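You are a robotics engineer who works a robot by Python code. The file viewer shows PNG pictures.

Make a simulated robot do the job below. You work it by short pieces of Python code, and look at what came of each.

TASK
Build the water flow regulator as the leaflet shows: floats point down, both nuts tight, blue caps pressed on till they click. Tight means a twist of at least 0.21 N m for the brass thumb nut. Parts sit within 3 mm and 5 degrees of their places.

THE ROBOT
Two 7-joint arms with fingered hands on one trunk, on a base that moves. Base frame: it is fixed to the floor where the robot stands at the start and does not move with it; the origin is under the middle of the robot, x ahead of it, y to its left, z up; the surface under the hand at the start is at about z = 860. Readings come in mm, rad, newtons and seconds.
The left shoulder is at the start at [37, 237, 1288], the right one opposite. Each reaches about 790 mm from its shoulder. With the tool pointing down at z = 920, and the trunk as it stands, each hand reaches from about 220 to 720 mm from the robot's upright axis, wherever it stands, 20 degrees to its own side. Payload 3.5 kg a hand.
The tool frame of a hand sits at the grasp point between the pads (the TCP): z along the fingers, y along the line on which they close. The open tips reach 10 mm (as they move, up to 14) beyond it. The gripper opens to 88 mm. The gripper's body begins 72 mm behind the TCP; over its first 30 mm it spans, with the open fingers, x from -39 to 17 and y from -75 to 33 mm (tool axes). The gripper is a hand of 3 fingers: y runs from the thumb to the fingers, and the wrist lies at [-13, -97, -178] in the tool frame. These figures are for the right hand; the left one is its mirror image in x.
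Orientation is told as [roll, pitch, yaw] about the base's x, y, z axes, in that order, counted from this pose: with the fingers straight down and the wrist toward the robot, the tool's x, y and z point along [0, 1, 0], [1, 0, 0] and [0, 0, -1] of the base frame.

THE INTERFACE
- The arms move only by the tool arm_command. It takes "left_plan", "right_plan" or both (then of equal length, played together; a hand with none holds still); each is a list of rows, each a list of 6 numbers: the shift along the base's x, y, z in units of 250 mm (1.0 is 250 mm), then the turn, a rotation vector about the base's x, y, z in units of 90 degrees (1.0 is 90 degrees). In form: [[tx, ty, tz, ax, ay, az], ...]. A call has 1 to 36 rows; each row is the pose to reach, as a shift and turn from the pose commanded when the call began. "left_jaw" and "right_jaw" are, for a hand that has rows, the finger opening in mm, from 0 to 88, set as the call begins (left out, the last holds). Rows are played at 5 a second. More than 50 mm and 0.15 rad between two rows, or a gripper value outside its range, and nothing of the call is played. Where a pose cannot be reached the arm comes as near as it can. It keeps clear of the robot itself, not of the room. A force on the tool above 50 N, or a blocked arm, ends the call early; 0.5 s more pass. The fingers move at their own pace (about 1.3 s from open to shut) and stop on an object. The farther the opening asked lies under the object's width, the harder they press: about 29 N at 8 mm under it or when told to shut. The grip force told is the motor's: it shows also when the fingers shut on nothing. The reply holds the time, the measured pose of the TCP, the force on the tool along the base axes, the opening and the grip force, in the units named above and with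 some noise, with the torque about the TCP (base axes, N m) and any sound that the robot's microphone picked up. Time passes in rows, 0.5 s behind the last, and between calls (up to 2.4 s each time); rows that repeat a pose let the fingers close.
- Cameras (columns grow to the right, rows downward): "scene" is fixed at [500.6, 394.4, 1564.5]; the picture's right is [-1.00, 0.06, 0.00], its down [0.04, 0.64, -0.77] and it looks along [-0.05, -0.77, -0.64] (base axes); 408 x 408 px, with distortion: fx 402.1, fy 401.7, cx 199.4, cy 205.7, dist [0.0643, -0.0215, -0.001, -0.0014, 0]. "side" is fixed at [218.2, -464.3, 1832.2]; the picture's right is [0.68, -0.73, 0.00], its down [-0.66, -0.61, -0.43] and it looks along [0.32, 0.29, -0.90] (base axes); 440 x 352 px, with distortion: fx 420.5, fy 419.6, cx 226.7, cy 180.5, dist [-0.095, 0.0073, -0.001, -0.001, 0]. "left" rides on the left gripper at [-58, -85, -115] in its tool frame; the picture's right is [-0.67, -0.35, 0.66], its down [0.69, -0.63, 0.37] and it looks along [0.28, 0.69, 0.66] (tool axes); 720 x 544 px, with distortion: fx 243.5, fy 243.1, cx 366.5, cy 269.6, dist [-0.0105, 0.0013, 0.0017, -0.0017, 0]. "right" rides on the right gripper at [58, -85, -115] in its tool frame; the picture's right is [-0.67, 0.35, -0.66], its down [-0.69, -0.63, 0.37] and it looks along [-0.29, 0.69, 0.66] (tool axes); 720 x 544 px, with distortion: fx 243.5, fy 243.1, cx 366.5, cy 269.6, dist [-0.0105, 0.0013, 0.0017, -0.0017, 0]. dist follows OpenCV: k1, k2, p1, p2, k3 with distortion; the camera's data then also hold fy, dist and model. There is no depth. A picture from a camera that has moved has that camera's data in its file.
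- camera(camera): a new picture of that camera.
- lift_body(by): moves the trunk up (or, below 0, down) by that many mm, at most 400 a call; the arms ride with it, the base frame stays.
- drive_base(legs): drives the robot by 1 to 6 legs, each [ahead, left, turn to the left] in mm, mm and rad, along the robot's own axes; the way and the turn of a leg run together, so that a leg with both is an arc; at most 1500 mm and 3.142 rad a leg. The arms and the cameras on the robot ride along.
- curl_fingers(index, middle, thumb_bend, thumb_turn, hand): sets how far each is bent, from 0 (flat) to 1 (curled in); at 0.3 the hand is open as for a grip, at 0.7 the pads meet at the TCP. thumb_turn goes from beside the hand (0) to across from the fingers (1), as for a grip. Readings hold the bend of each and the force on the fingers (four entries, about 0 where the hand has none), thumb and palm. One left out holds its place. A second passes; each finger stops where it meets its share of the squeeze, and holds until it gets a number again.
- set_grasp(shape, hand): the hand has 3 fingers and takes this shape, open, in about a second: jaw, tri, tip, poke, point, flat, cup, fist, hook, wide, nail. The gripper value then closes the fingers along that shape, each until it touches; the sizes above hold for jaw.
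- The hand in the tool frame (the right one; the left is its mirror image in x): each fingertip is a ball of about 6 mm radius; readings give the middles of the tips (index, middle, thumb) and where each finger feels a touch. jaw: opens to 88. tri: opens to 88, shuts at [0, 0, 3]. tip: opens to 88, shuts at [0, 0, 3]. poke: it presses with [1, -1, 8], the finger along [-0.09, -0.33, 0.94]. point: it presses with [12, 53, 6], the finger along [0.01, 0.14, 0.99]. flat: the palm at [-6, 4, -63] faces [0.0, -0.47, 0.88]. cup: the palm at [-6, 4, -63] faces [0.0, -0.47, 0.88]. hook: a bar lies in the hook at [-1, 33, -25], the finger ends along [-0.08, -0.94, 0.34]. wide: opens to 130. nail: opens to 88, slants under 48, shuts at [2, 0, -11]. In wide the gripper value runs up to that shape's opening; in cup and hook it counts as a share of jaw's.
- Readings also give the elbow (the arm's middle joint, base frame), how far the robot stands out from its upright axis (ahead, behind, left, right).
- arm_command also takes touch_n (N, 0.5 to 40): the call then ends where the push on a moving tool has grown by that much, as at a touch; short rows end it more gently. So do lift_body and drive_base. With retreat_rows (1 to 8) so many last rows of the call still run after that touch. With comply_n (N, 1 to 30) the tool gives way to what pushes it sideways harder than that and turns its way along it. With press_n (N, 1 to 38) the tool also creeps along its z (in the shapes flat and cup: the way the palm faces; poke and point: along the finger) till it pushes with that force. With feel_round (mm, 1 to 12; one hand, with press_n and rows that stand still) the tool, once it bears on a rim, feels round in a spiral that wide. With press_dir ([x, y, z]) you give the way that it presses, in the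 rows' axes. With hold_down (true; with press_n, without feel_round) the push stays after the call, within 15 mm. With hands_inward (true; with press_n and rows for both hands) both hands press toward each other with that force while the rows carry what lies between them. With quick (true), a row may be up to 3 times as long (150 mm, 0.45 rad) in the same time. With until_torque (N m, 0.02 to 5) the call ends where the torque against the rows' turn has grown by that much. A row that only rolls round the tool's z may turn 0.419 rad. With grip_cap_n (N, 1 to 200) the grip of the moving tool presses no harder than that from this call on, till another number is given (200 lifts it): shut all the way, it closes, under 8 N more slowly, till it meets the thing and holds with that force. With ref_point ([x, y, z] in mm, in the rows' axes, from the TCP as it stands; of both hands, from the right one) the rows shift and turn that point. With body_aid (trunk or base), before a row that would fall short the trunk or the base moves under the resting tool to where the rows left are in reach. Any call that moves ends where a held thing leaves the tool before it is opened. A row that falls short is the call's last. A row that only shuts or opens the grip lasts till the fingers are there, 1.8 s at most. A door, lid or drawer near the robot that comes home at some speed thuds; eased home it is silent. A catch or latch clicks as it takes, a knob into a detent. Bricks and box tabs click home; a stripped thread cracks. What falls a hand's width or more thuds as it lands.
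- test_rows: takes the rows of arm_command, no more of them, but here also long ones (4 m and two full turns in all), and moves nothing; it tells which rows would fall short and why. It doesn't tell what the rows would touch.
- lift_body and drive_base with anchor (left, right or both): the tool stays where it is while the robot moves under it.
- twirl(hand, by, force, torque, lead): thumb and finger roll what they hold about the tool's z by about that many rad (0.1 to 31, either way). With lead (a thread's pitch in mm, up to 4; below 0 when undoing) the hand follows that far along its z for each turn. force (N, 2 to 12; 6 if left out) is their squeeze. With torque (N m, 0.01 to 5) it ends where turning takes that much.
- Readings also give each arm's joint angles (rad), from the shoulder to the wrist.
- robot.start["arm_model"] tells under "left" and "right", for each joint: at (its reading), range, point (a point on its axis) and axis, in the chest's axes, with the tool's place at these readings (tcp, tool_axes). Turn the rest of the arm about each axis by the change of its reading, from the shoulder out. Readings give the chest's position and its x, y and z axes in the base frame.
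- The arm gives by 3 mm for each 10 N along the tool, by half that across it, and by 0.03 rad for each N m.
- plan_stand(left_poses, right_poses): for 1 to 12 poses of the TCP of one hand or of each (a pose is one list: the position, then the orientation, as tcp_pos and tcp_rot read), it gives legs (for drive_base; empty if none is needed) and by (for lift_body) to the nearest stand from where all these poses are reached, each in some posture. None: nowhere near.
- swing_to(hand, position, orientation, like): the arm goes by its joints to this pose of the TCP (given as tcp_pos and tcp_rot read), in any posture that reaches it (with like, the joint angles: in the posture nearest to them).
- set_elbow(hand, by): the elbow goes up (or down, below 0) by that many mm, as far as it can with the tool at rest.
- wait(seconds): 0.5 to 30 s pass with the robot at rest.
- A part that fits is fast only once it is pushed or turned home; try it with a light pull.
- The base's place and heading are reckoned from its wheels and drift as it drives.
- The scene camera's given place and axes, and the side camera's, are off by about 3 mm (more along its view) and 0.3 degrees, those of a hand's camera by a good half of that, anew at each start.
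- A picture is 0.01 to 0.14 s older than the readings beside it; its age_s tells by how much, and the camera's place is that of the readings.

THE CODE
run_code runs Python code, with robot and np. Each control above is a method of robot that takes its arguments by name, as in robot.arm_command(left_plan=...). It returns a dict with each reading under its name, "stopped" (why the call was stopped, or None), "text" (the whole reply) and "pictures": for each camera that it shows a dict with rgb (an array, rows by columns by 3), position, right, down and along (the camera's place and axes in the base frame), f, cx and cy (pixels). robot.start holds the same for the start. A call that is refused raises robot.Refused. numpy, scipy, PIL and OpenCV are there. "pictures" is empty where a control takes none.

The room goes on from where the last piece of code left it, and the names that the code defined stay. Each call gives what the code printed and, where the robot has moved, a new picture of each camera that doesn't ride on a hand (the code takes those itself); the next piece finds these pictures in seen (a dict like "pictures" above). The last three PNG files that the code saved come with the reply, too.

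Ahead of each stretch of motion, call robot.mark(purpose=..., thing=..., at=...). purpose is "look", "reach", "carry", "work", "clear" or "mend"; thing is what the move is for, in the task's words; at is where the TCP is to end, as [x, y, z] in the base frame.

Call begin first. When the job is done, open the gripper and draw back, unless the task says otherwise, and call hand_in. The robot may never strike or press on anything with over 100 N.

Request:
begin()

```text
The code runs in /workdir/runs/start0.
time: 0.0
left_tcp_pos: [484.1, -51.7, 1187.1]
left_tcp_rot: [0.003, 0.003, 0.0]
left_ft_force: [-0.3, 1.0, 0.7]
left_ft_torque: [-0.02, 0.0, -0.01]
left_gripper_width: 87.5
left_gripper_force: 0.1
left_shape: jaw
left_bend: [0.3, 0.3, 0.3, 0.97]
left_finger forces: [0.0, 0.0, 0.1, 0.1, 0.0, 0.1]
left_fingertips: [[-4.6, 49.1, 2.2], [8.2, 50.5, 3.3], [0.3, -49.8, 1.3]]
left_joint angles: [1.107, -0.229, -0.269, 1.606, 1.136, -2.861, 1.869]
left_elbow: [272.2, 109.4, 1150.3]
right_tcp_pos: [350.3, -437.9, 1172.5]
right_tcp_rot: [0.004, 0.001, 0.003]
right_ft_force: [-0.4, -0.1, 0.3]
right_ft_torque: [0.0, 0.04, 0.01]
right_gripper_width: 87.5
right_gripper_force: 0.0
right_shape: jaw
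right_bend: [0.3, 0.3, 0.3, 0.97]
right_finger forces: [0.1, 0.1, 0.0, 0.0, 0.0, 0.0]
right_fingertips: [[4.5, 49.0, 1.9], [-8.4, 49.8, 2.2], [0.3, -50.2, 1.4]]
right_joint angles: [-0.38, 1.466, 0.702, 2.166, 1.854, -1.525, 0.895]
right_elbow: [-6.8, -543.4, 1266.6]
trunk travel left (down, up): [-352.0, 102.0]
robot x, y, heading: [-3.2, 0.2, 0.002]
stands out: [547.0, 230.0, 315.0, 607.0]
chest position: [-19.1, -3.9, 1277.6]
chest axes: [[0.9995, 0.0001, -0.0309], [0.0, 1.0, 0.0021], [0.0309, -0.0021, 0.9995]]
at 0 s; pictures: scene, side
```

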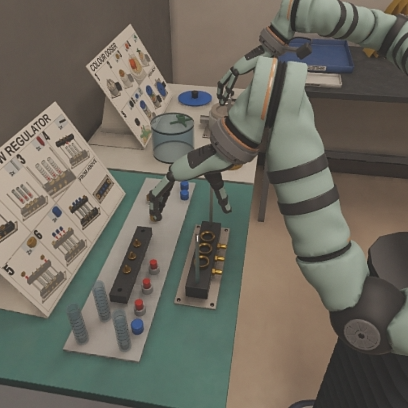

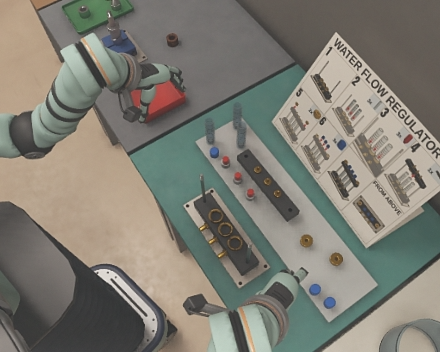

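```python
from PIL import Image
import cv2, os
print(os.getcwd())
print(robot.start.keys())
pics={}
for c in ['scene','side','left','right']:
    r=robot.camera(camera=c)
    p=r['pictures'][c]
    pics[c]=p
    print(c,{k:v for k,v in p.items() if k!='rgb'})
def save(p,name,s=2,box=None):
    im=Image.fromarray(p['rgb'] if isinstance(p,dict) else p)
    if box: im=im.crop(box)
    im=im.resize((int(im.width*s),int(im.height*s)),Image.LANCZOS)
    im.save(name)
save(pics['left'],'left.png',2)
save(pics['right'],'right.png',2)
save(pics['side'],'side.png',3)
print(robot.start['arm_model'])
```

```text
/workdir/runs/start0
dict_keys(['stopped', 'text', 'time', 'left_tcp_pos', 'left_tcp_rot', 'left_ft_force', 'left_ft_torque', 'left_gripper_width', 'left_gripper_force', 'left_shape', 'left_bend', 'left_finger forces', 'left_fingertips', 'left_joint angles', 'left_elbow', 'right_tcp_pos', 'right_tcp_rot', 'right_ft_force', 'right_ft_torque', 'right_gripper_width', 'right_gripper_force', 'right_shape', 'right_bend', 'right_finger forces', 'right_fingertips', 'right_joint angles', 'right_elbow', 'trunk travel left (down, up)', 'robot x, y, heading', 'stands out', 'chest position', 'chest axes', 'pictures', 'arm_model'])
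scene {'position': array([ 500.6,  394.4, 1564.5]), 'right': array([-0.9982,  0.0601,  0.    ]), 'down': array([ 0.0385,  0.6383, -0.7688]), 'along': array([-0.0462, -0.7674, -0.6395]), 'f': 402.1, 'cx': 199.4, 'cy': 205.7, 'fy': 401.7, 'dist': array([ 0.0643, -0.0215, -0.001 , -0.0014,  0.    ]), 'model': 'radial', 'age_s': 0.042}
side {'position': array([ 218.2, -464.3, 1832.2]), 'right': array([ 0.6788, -0.7343,  0.    ]), 'down': array([-0.6619, -0.6118, -0.4331]), 'along': array([ 0.3181,  0.294 , -0.9013]), 'f': 420.5, 'cx': 226.7, 'cy': 180.5, 'fy': 419.6, 'dist': array([-0.095 ,  0.0073, -0.001 , -0.001 ,  0.    ]), 'model': 'radial', 'age_s': 0.041}
left {'position': array([ 398. , -107.4, 1304.2]), 'right': array([-0.3489, -0.6692, -0.6561]), 'down': array([-0.6297,  0.6859, -0.3646]), 'along': array([ 0.694 ,  0.2859, -0.6608]), 'f': 243.5, 'cx': 366.5, 'cy': 269.6, 'fy': 243.1, 'dist': array([-0.0105,  0.0013,  0.0017, -0.0017,  0.    ]), 'model': 'radial', 'age_s': 0.051}
right {'position': array([ 265.4, -379.1, 1287.3]), 'right': array([ 0.3503, -0.6702,  0.6544]), 'down': array([-0.6292, -0.6859, -0.3657]), 'along': array([ 0.6939, -0.2836, -0.6619]), 'f': 243.5, 'cx': 366.5, 'cy': 269.6, 'fy': 243.1, 'dist': array([-0.0105,  0.0013,  0.0017, -0.0017,  0.    ]), 'model': 'radial', 'age_s': 0.032}
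{'left': {'at': [1.10636, -0.22934, -0.26913, 1.60605, 1.13708, -2.86112, 1.86977], 'range': [[-1.15192, 2.96706], [-0.40143, 2.56563], [-2.56563, 2.56563], [0.03491, 2.51327], [-2.86234, 2.86234], [-2.86234, 2.86234], [-3.00197, 3.00197]], 'point': [[38.0, 175.7, 0.8], [55.8, 239.9, 11.2], [125.6, 206.5, -35.5], [297.4, 114.5, -120.8], [345.9, 59.8, -58.8], [400.9, -32.9, 103.0], [435.4, -33.0, 60.1]], 'axis': [[0.0004, -0.956, -0.2935], [0.4465, -0.2624, 0.8554], [-0.7725, 0.3693, 0.5165], [-0.5539, -0.7896, -0.2639], [-0.283, 0.4767, -0.8323], [-0.9584, 0.2546, -0.1293], [-0.6265, 0.0023, 0.7794]], 'slides': [False, False, False, False, False, False, False], 'tcp': [503.3, -46.1, -71.7], 'tool_axes': [[-0.0001, 1.0, -0.003], [0.9995, 0.0002, 0.0312], [0.0312, -0.003, -0.9995]]}, 'right': {'at': [-0.38048, 1.46677, 0.70215, 2.16665, 1.85371, -1.52489, 0.89588], 'range': [[-1.15192, 2.96706], [-0.40143, 2.56563], [-2.56563, 2.56563], [0.03491, 2.51327], [-2.86234, 2.86234], [-2.86234, 2.86234], [-3.00197, 3.00197]], 'point': [[38.0, -170.3, 1.5], [30.6, -237.2, 3.0], [17.4, -326.4, -3.8], [13.5, -539.0, -10.0], [102.9, -526.9, 22.7], [268.2, -445.5, 84.4], [302.7, -445.6, 41.5]], 'axis': [[-0.0005, -0.9547, 0.2976], [-0.929, 0.1106, 0.3532], [-0.1459, -0.9864, -0.075], [-0.3404, -0.0211, 0.94], [0.8507, 0.4189, 0.3175], [0.8408, -0.5402, 0.0352], [0.6263, -0.0019, -0.7796]], 'slides': [False, False, False, False, False, False, False], 'tcp': [370.6, -433.2, -90.4], 'tool_axes': [[-0.0008, 1.0, -0.0031], [0.9995, 0.0009, 0.031], [0.031, -0.003, -0.9995]]}}
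at 0 s; pictures: left.png, right.png, side.png
```

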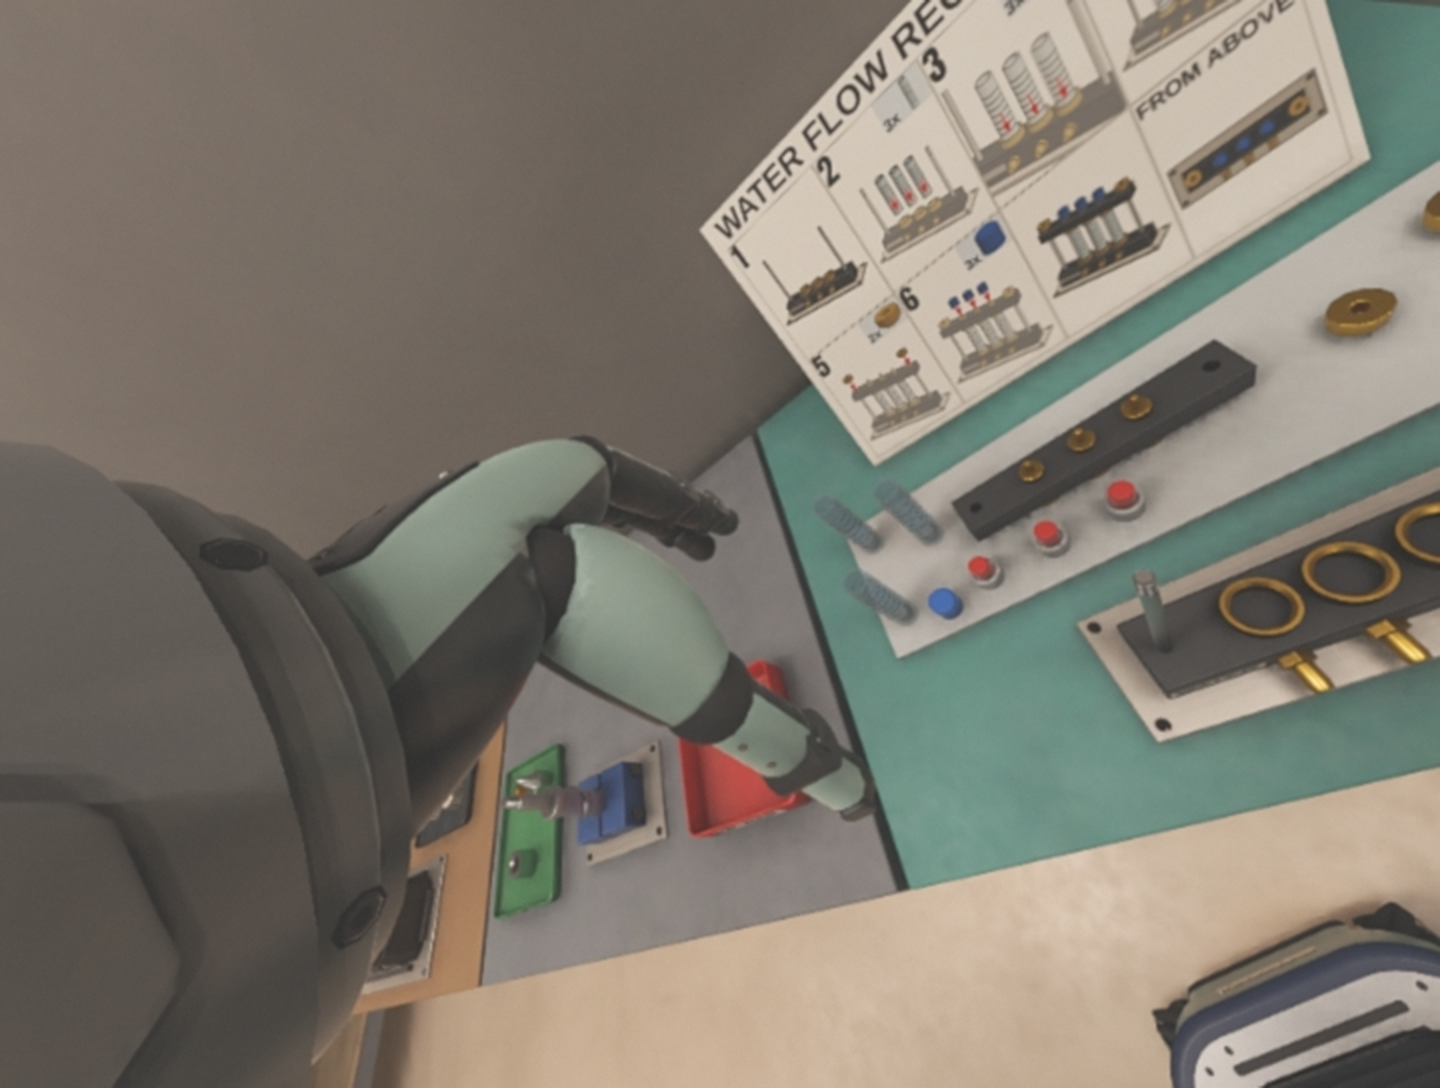

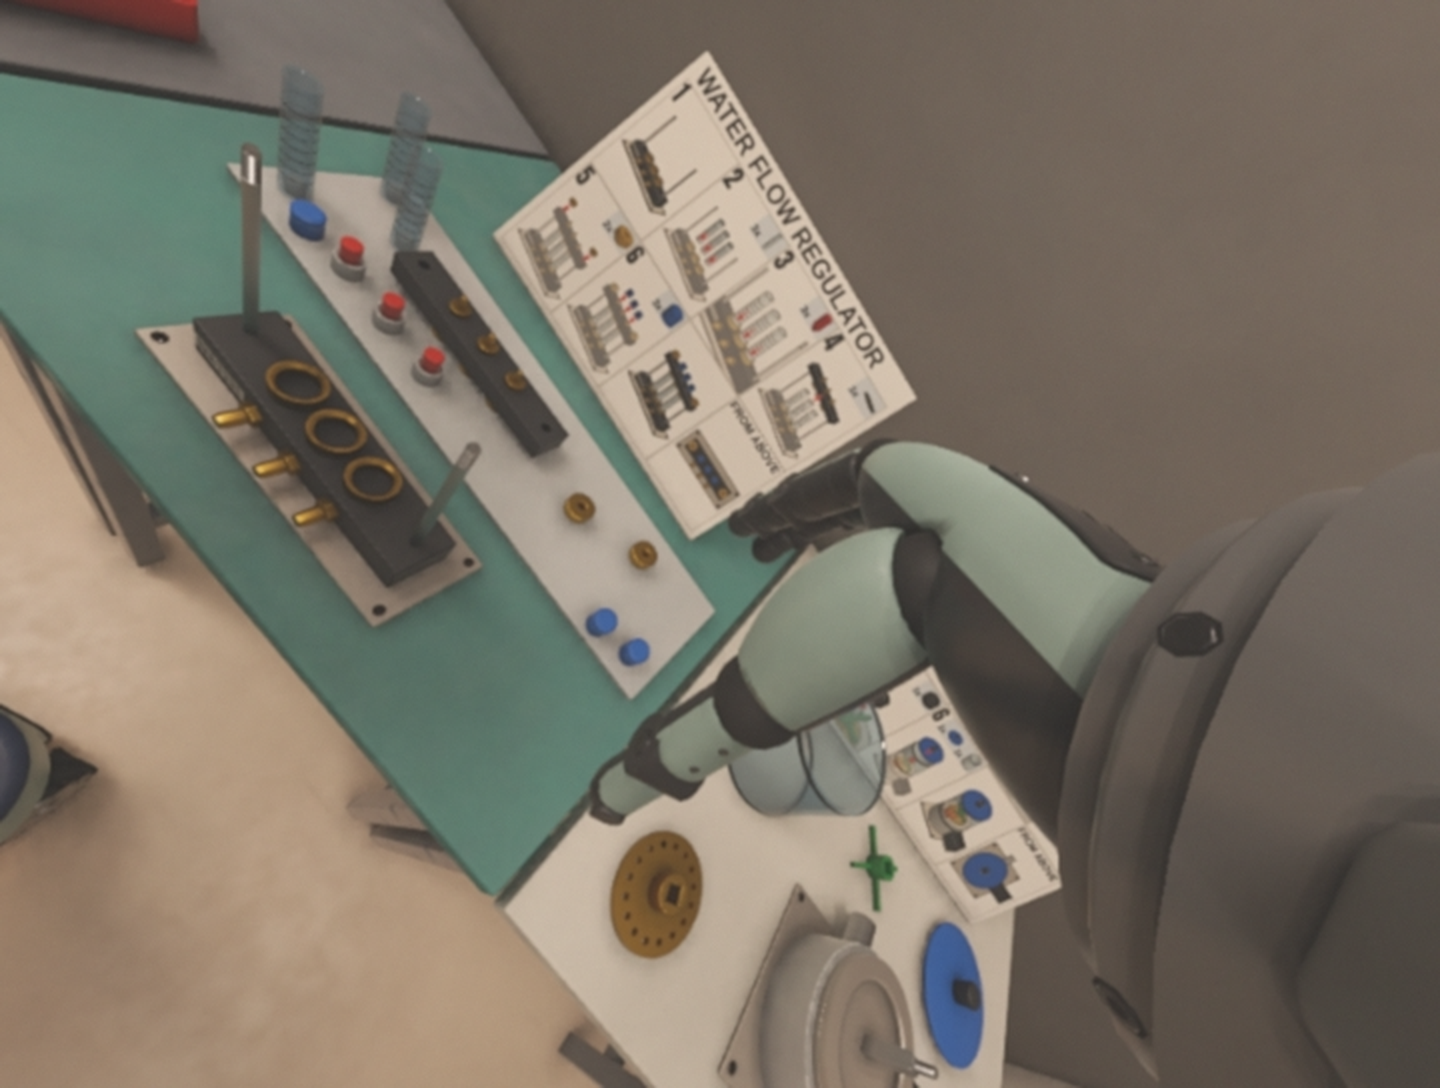

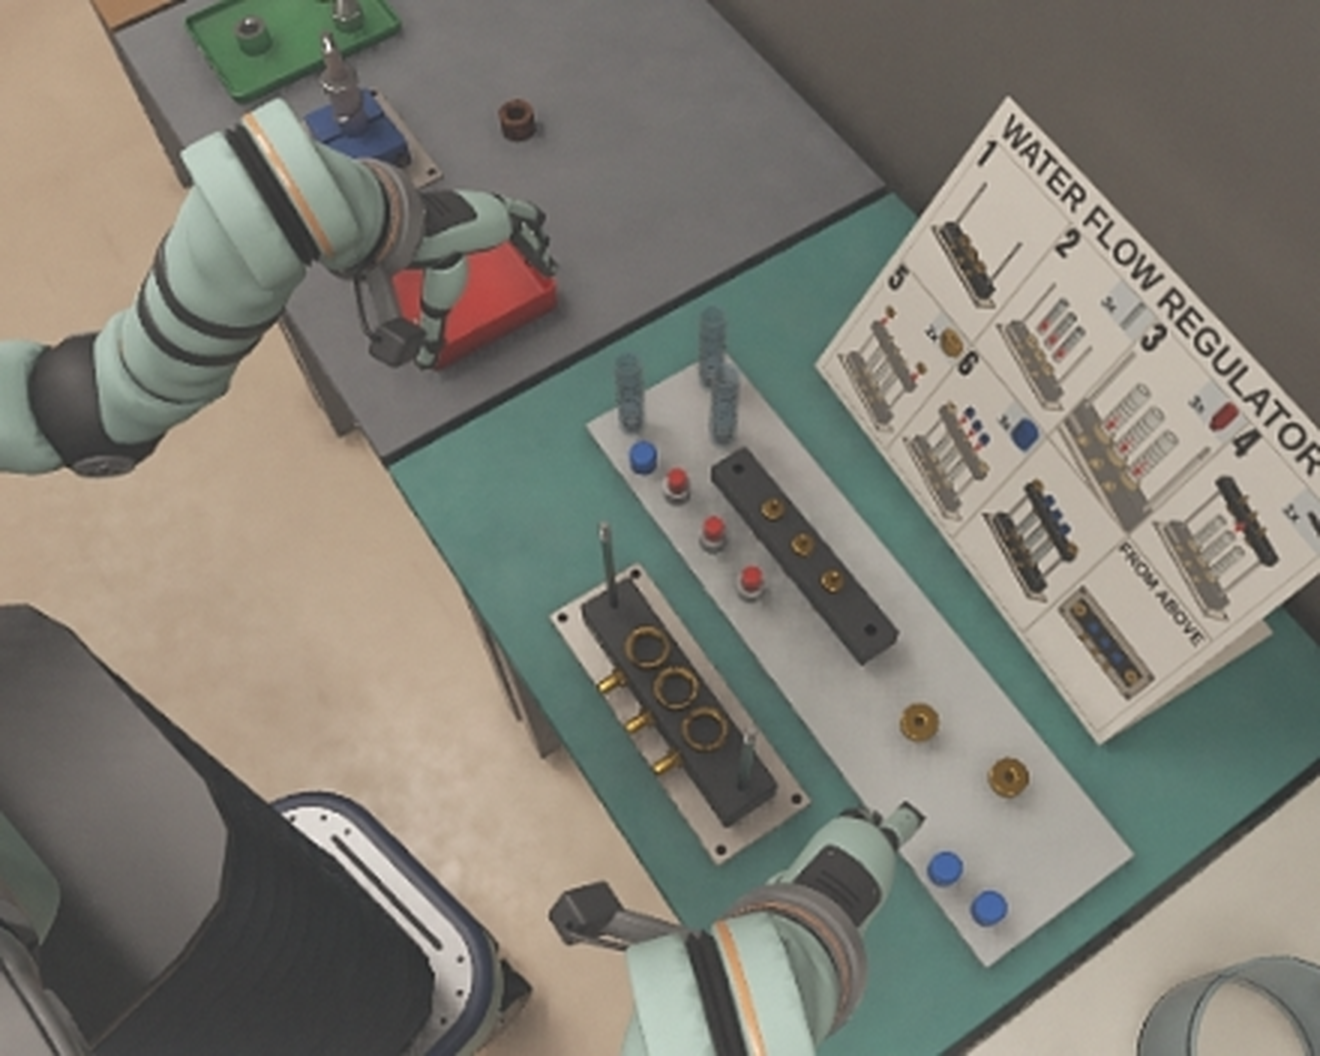

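```python
def grab(c,n=6):
    ims=[];p=None
    for i in range(n):
        p=robot.camera(camera=c)['pictures'][c]
        ims.append(p['rgb'].astype(np.float32))
    p=dict(p); p['rgb']=np.clip(np.mean(ims,0)+.5,0,255).astype(np.uint8)
    return p
P0={c:grab(c,8) for c in ['scene','side','left','right']}
def K(p): return np.array([[p['f'],0,p['cx']],[0,p.get('fy',p['f']),p['cy']],[0,0,1.]])
def Rm(p): return np.array([p['right'],p['down'],p['along']],float)
def proj(p,X):
    X=np.atleast_2d(np.array(X,float))
    c=(X-np.array(p['position']))@Rm(p).T
    x=c[:,0]/c[:,2];y=c[:,1]/c[:,2]
    k1,k2,p1,p2,k3=p['dist']
    r2=x*x+y*y
    f=1+k1*r2+k2*r2**2+k3*r2**3
    xd=x*f+2*p1*x*y+p2*(r2+2*x*x); yd=y*f+p1*(r2+2*y*y)+2*p2*x*y
    return np.stack([p['f']*xd+p['cx'],p['fy']*yd+p['cy']],1)
def ray(p,uv):
    q=cv2.undistortPointsIter(np.array(uv,float).reshape(1,1,2),K(p),np.array(p['dist'],float),None,None,(3,50,1e-9)).ravel()
    d=Rm(p).T@np.array([q[0],q[1],1.]); return np.array(p['position'],float),d/np.linalg.norm(d)
def onz(p,uv,z):
    o,d=ray(p,uv); return o+d*(z-o[2])/d[2]
def tri(obs):
    A=np.zeros((3,3));b=np.zeros(3);L=[]
    for p,uv in obs:
        o,d=ray(p,uv);M=np.eye(3)-np.outer(d,d);A+=M;b+=M@o;L.append((o,d))
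    X=np.linalg.solve(A,b)
    return X,[round(float(np.linalg.norm(np.cross(X-o,d))),1) for o,d in L]
def plane_view(p,O,U,V,w,h,s):
    uu,vv=np.meshgrid(np.arange(int(w*s))/s,np.arange(int(h*s))/s)
    X=np.array(O)+uu[...,None]*np.array(U)+vv[...,None]*np.array(V)
    q=proj(p,X.reshape(-1,3)).reshape(uu.shape+(2,)).astype(np.float32)
    return cv2.remap(p['rgb'],q[...,0],q[...,1],cv2.INTER_CUBIC)
# leaflet corners
TL=tri([(P0['left'],(700/2,228/2)),(P0['right'],(707/2,52/2)),(P0['side'],(1008/3,96/3))])
BL=tri([(P0['left'],(876/2,464/2)),(P0['right'],(495/2,236/2)),(P0['side'],(816/3,367/3))])
BR=tri([(P0['left'],(1370/2,158/2)),(P0['right'],(692/2,539/2)),(P0['side'],(1100/3,743/3))])
print(TL,BL,BR)
U=BR[0]-BL[0];w=np.linalg.norm(U);U/=w;V=BL[0]-TL[0];h=np.linalg.norm(V);V/=h
print(w,h)
for c in ['left','right','side']:
    Image.fromarray(plane_view(P0[c],TL[0],U,V,w,h,4)).save(f'leaf_{c}.png')
```

```text
(array([ 915.2166568 , -159.22748838, 1127.48531236]), [1.2, 1.8, 2.4]) (array([ 771.3359346 , -118.31037009,  871.32949797]), [1.4, 2.1, 3.4]) (array([ 654.65584933, -515.11998702,  867.5954059 ]), [1.0, 3.1, 2.3])
413.62550433175096 296.63390574630296
at 0 s; pictures: leaf_left.png, leaf_right.png, leaf_side.png
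```

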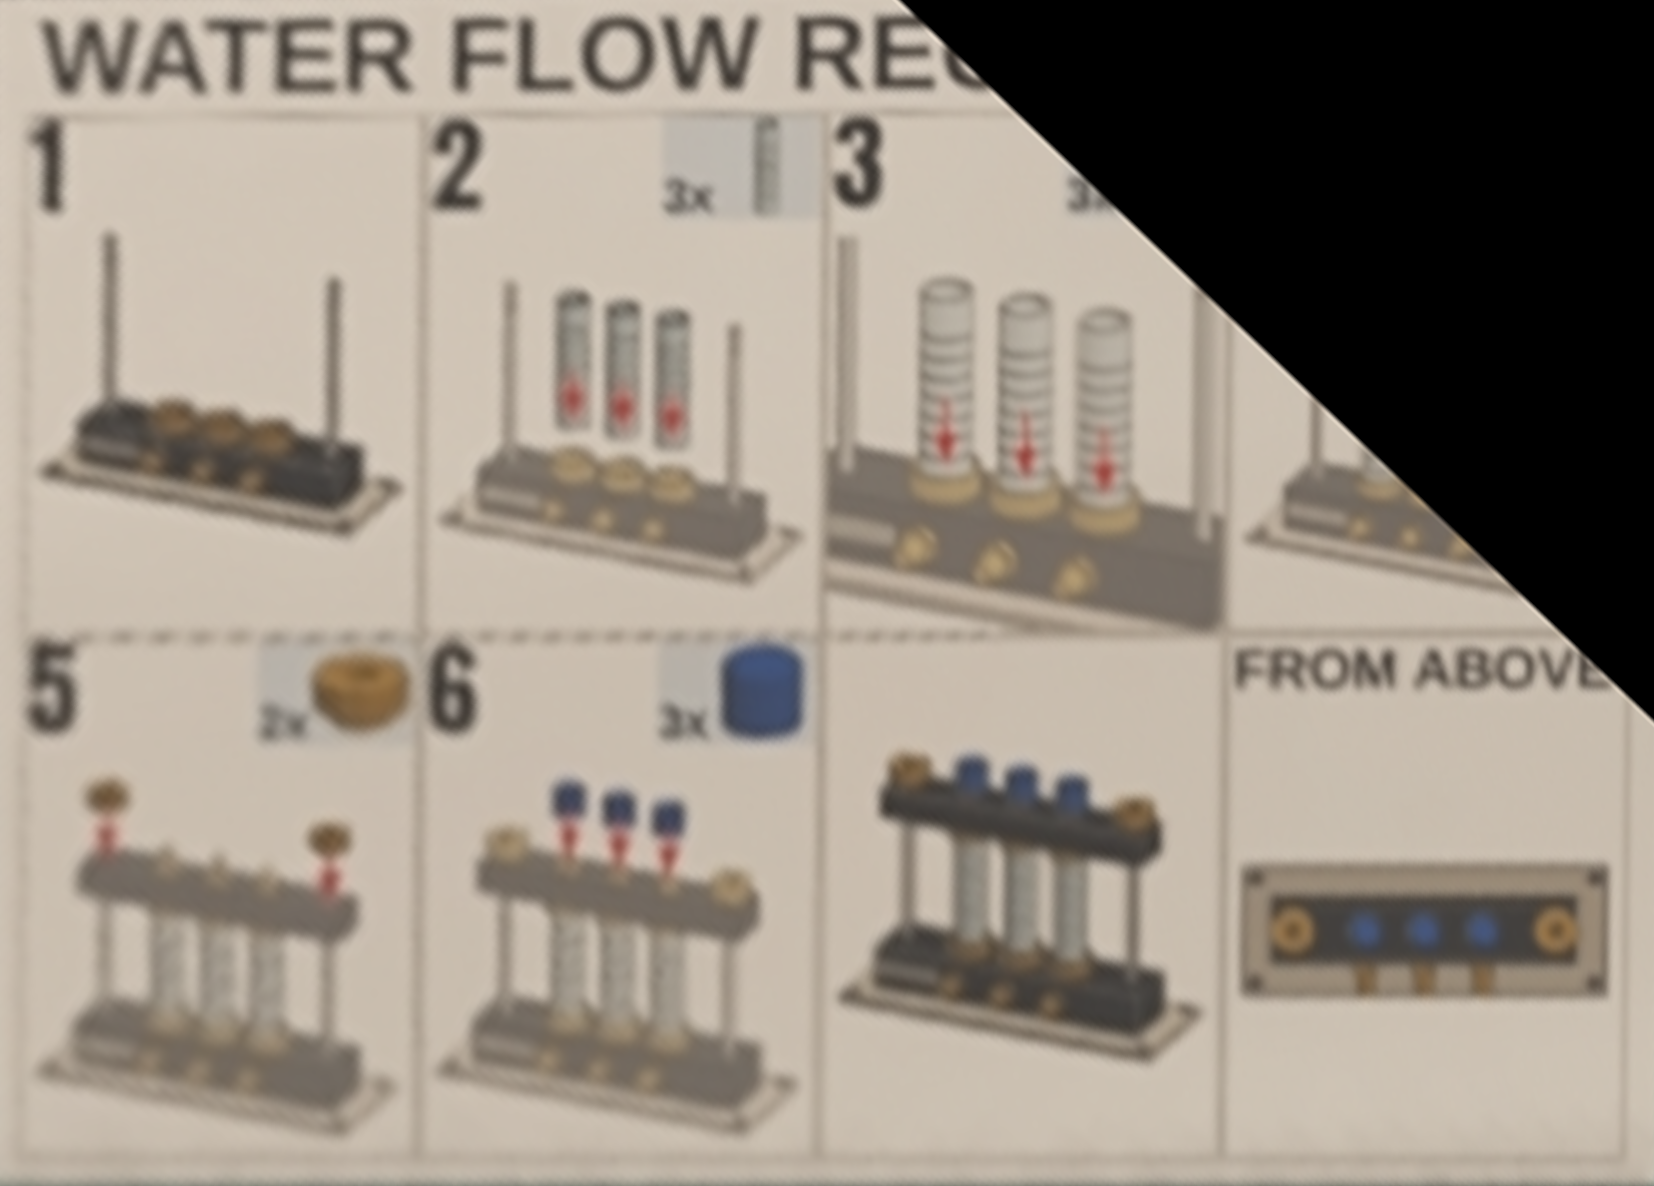

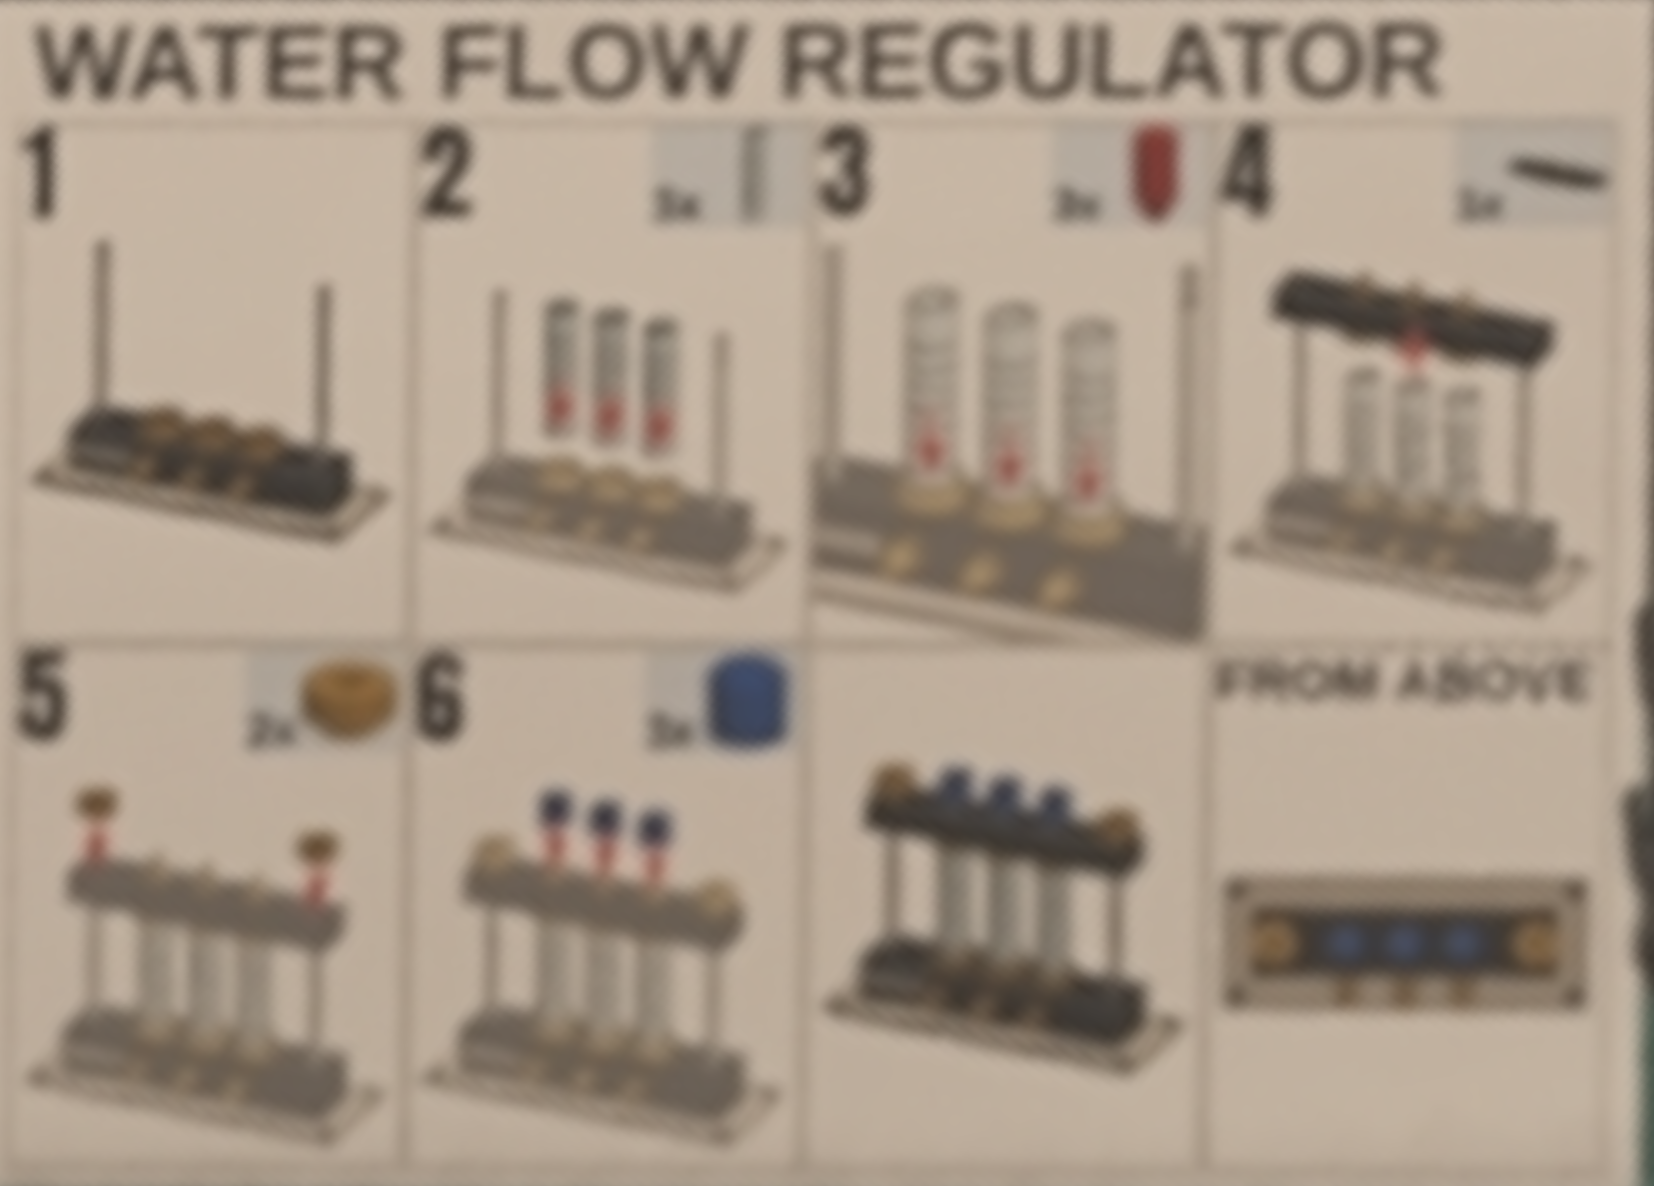

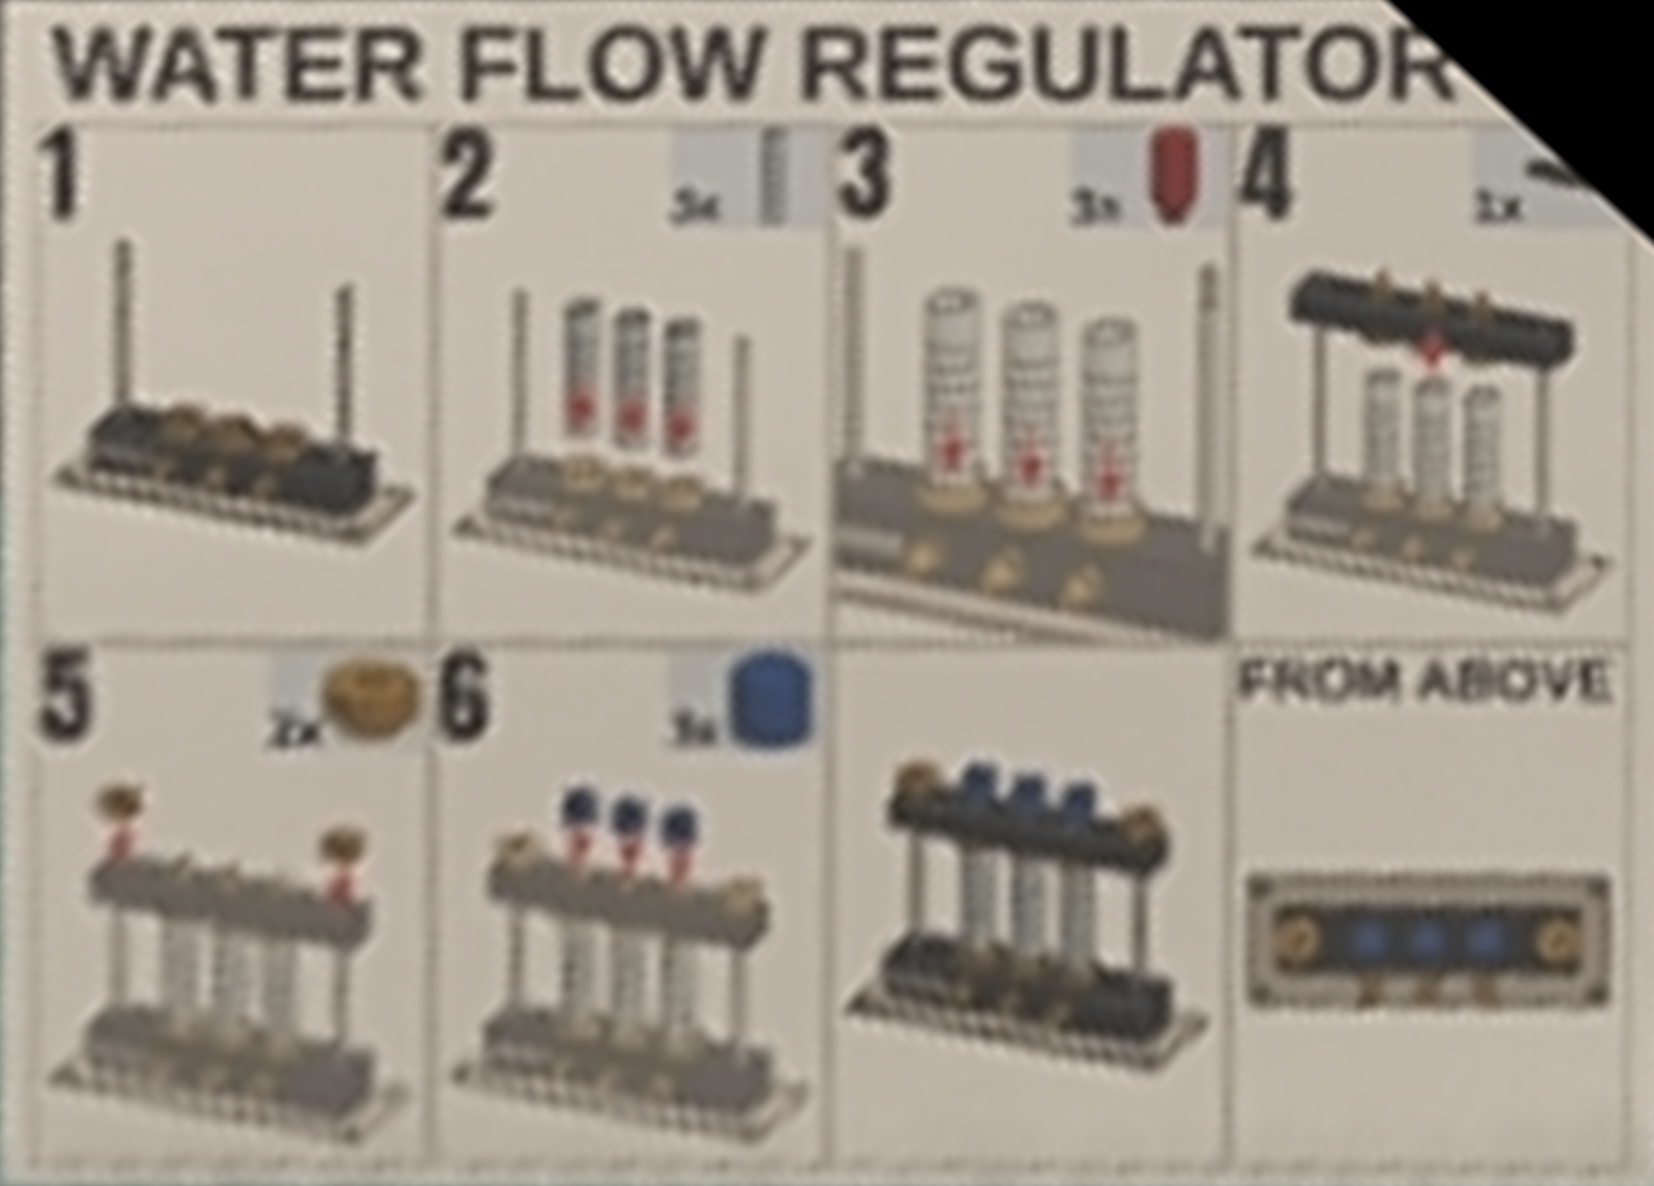

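```python
from PIL import ImageDraw
def zoom(p,box,s,name,marks=None,step=10,gamma=1.0):
    a=p['rgb']
    x0,y0,x1,y1=box
    uu,vv=np.meshgrid(x0+np.arange(int((x1-x0)*s))/s,y0+np.arange(int((y1-y0)*s))/s)
    im=cv2.remap(a,uu.astype(np.float32),vv.astype(np.float32),cv2.INTER_CUBIC)
    if gamma!=1: im=(255*(im/255.)**gamma).astype(np.uint8)
    im=Image.fromarray(im);d=ImageDraw.Draw(im)
    for u in range((x0//step+1)*step,x1,step):
        d.line([((u-x0)*s,0),((u-x0)*s,8)],fill=(255,255,0));d.text(((u-x0)*s+2,8),str(u),fill=(255,255,0))
    for v in range((y0//step+1)*step,y1,step):
        d.line([(0,(v-y0)*s),(8,(v-y0)*s)],fill=(255,255,0));d.text((10,(v-y0)*s-5),str(v),fill=(255,255,0))
    if marks is not None:
        for u,v in marks:
            x=(u-x0)*s;y=(v-y0)*s
            d.ellipse([x-1.5,y-1.5,x+1.5,y+1.5],fill=(255,0,255))
    if name: im.save(name)
    return im
zoom(P0['left'],(390,130,720,390),5,'a.png',gamma=.8)
zoom(P0['right'],(60,20,370,360),4,'b.png',gamma=.8)
zoom(P0['scene'],(55,170,245,370),7,'c.png',gamma=.8)
```

```text
at 0 s; pictures: a.png, b.png, c.png
```

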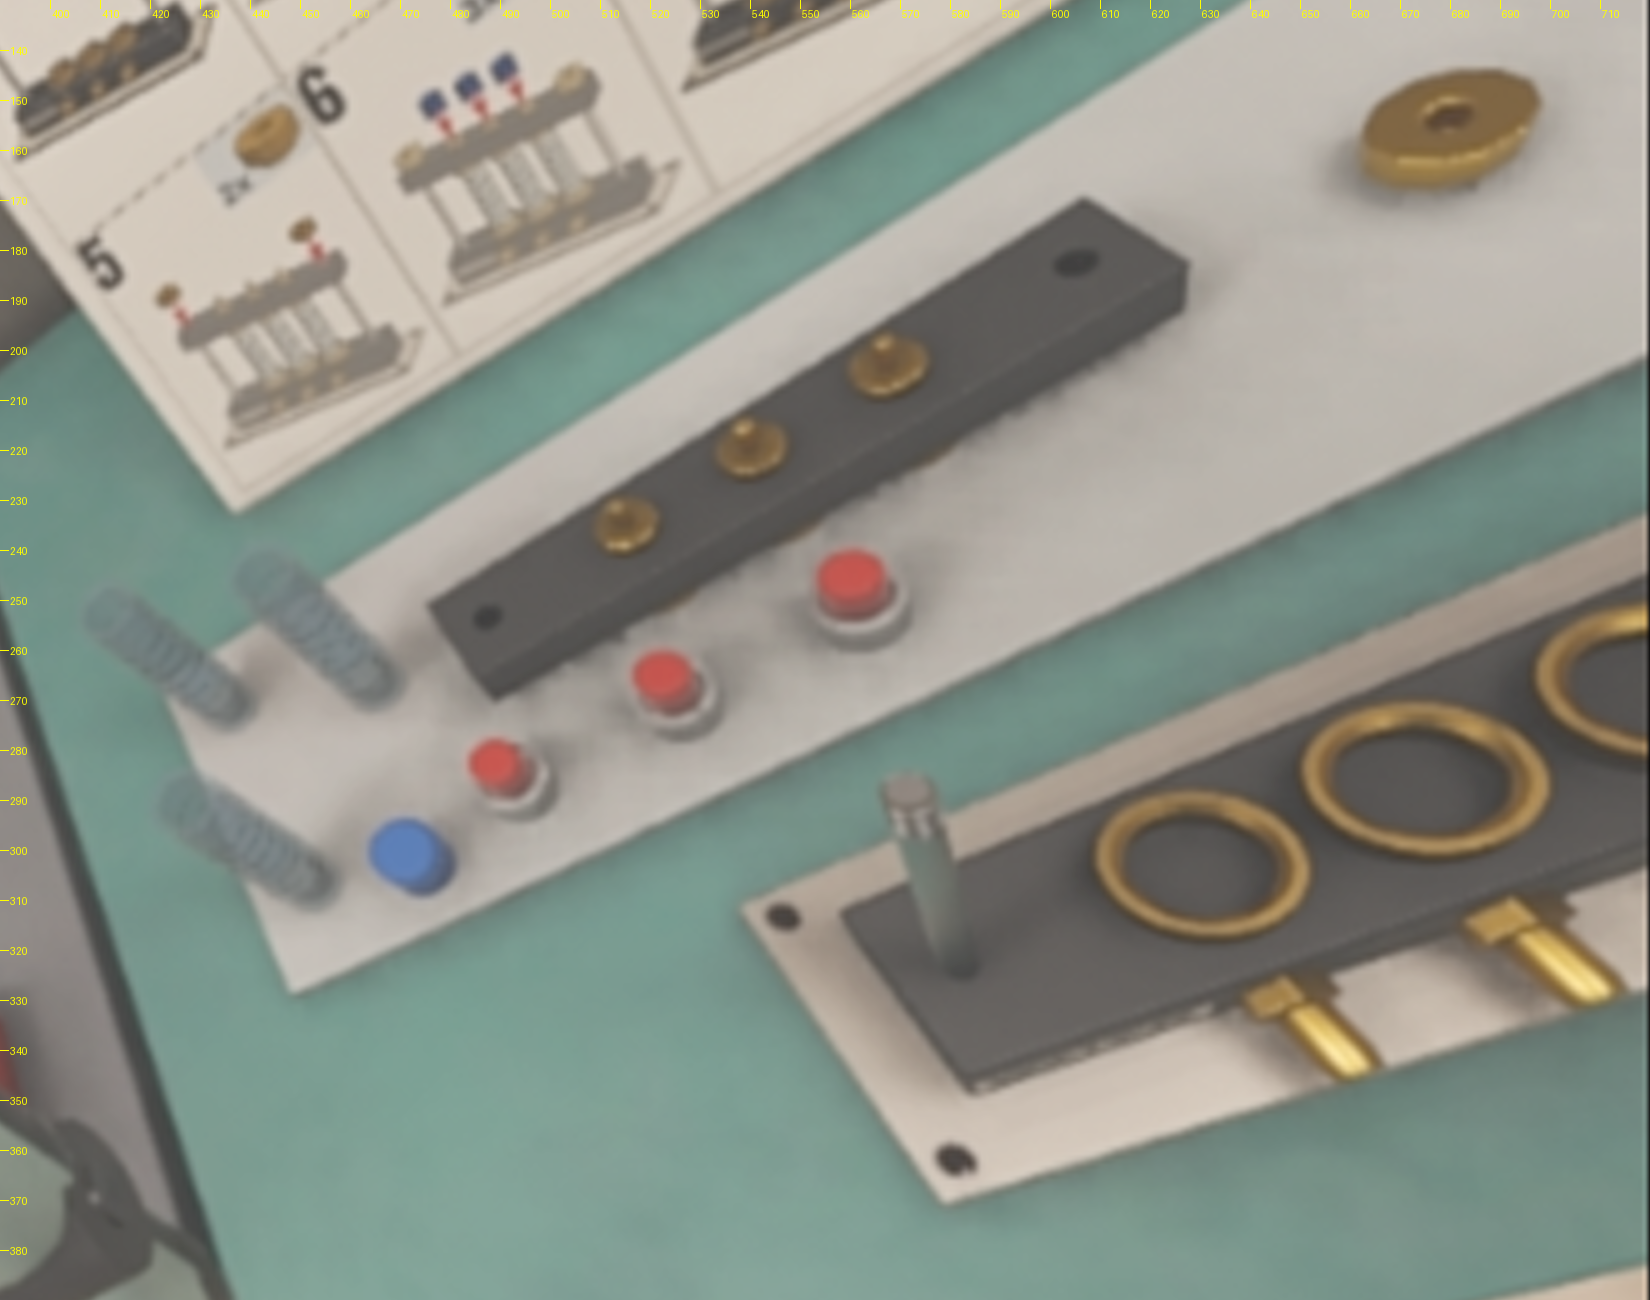

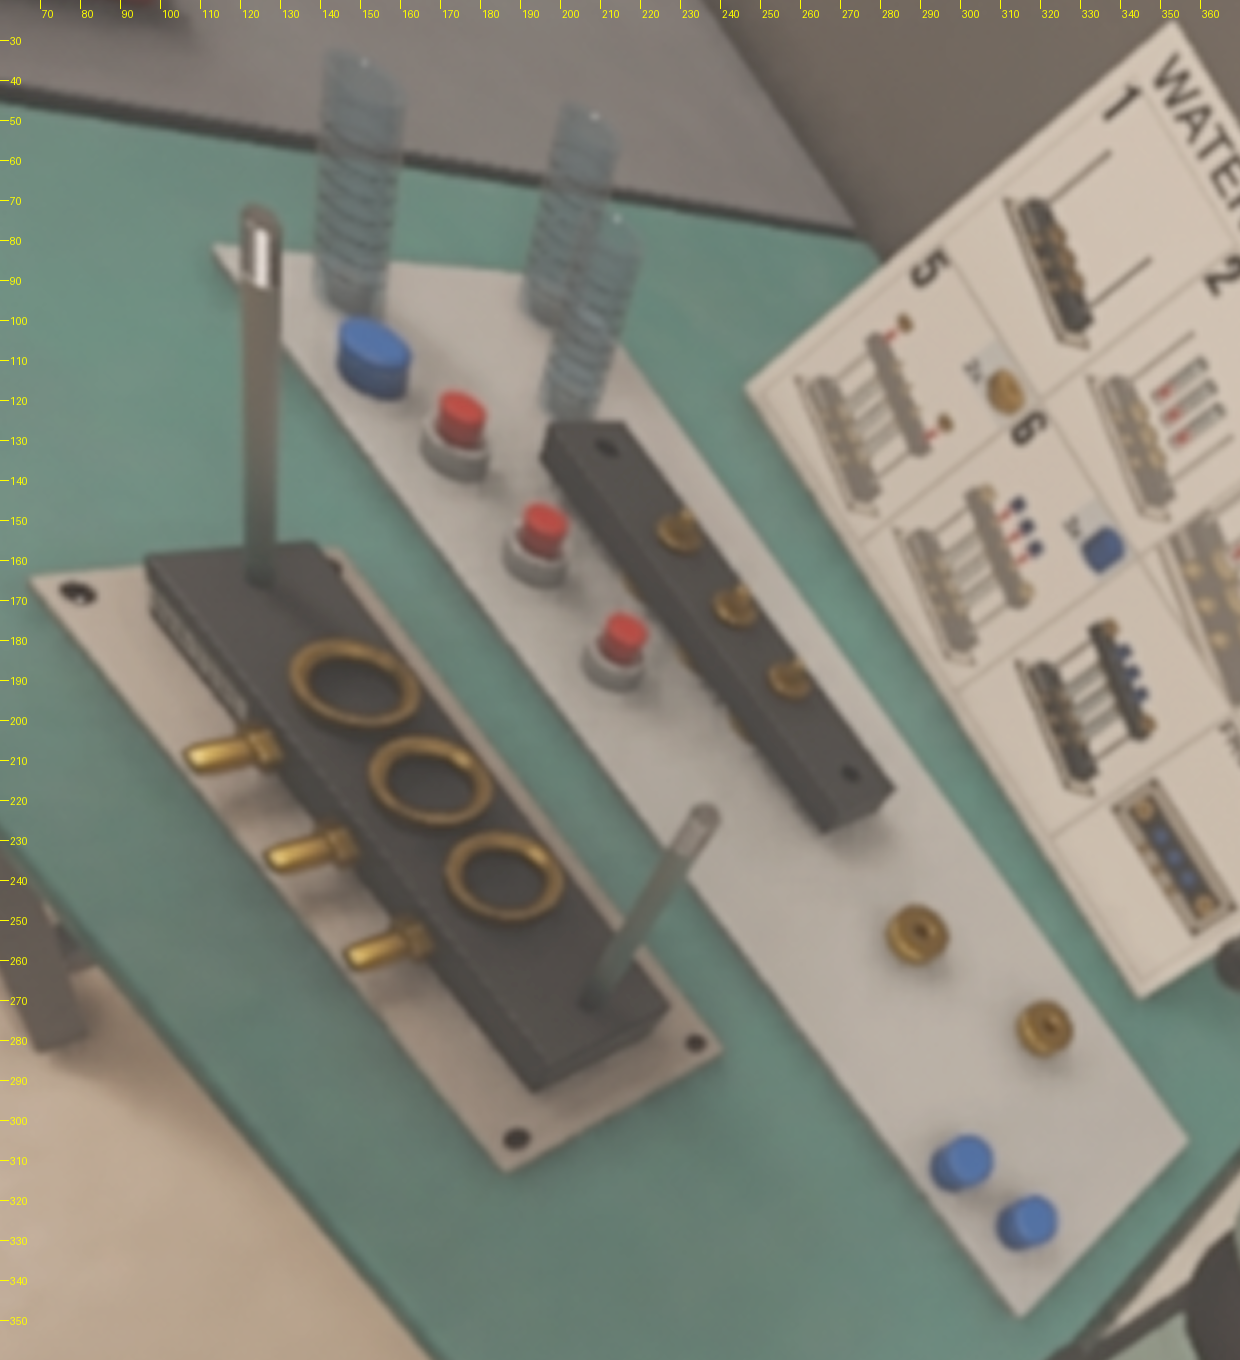

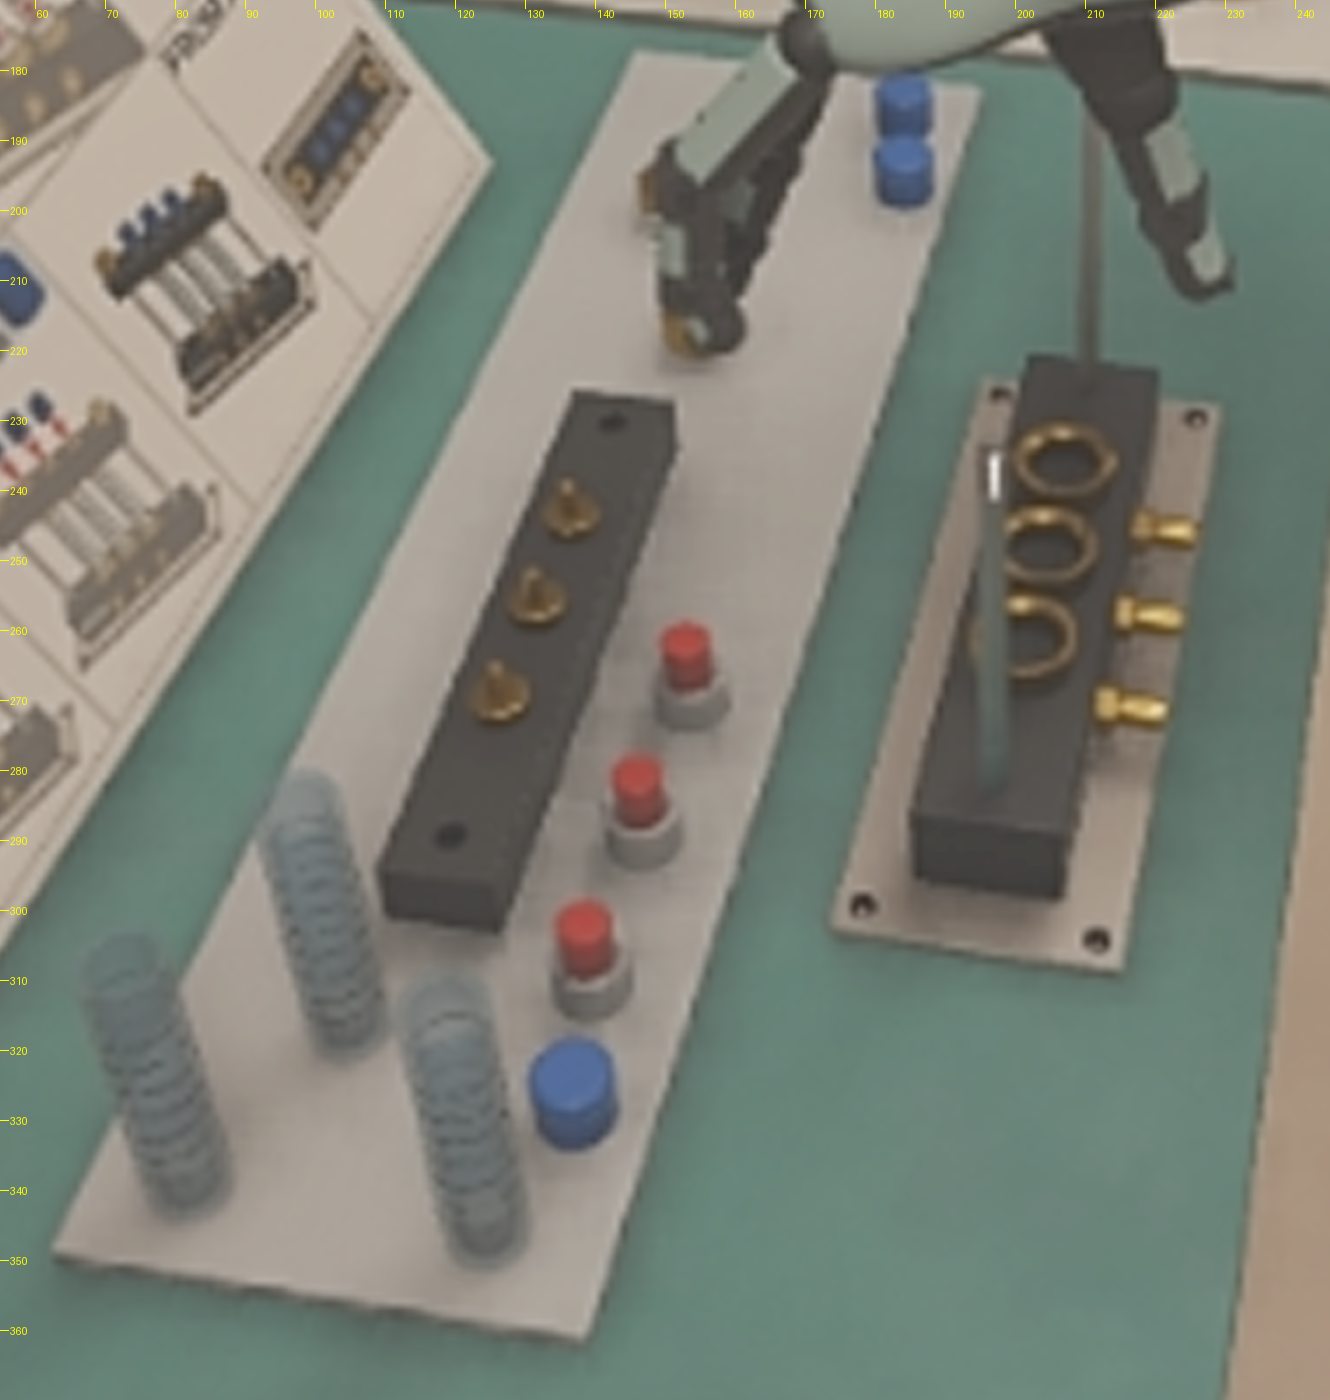

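```python
zoom(P0['side'],(175,95,385,330),6,'a.png',gamma=.8)
```

```text
at 0 s; pictures: a.png
```

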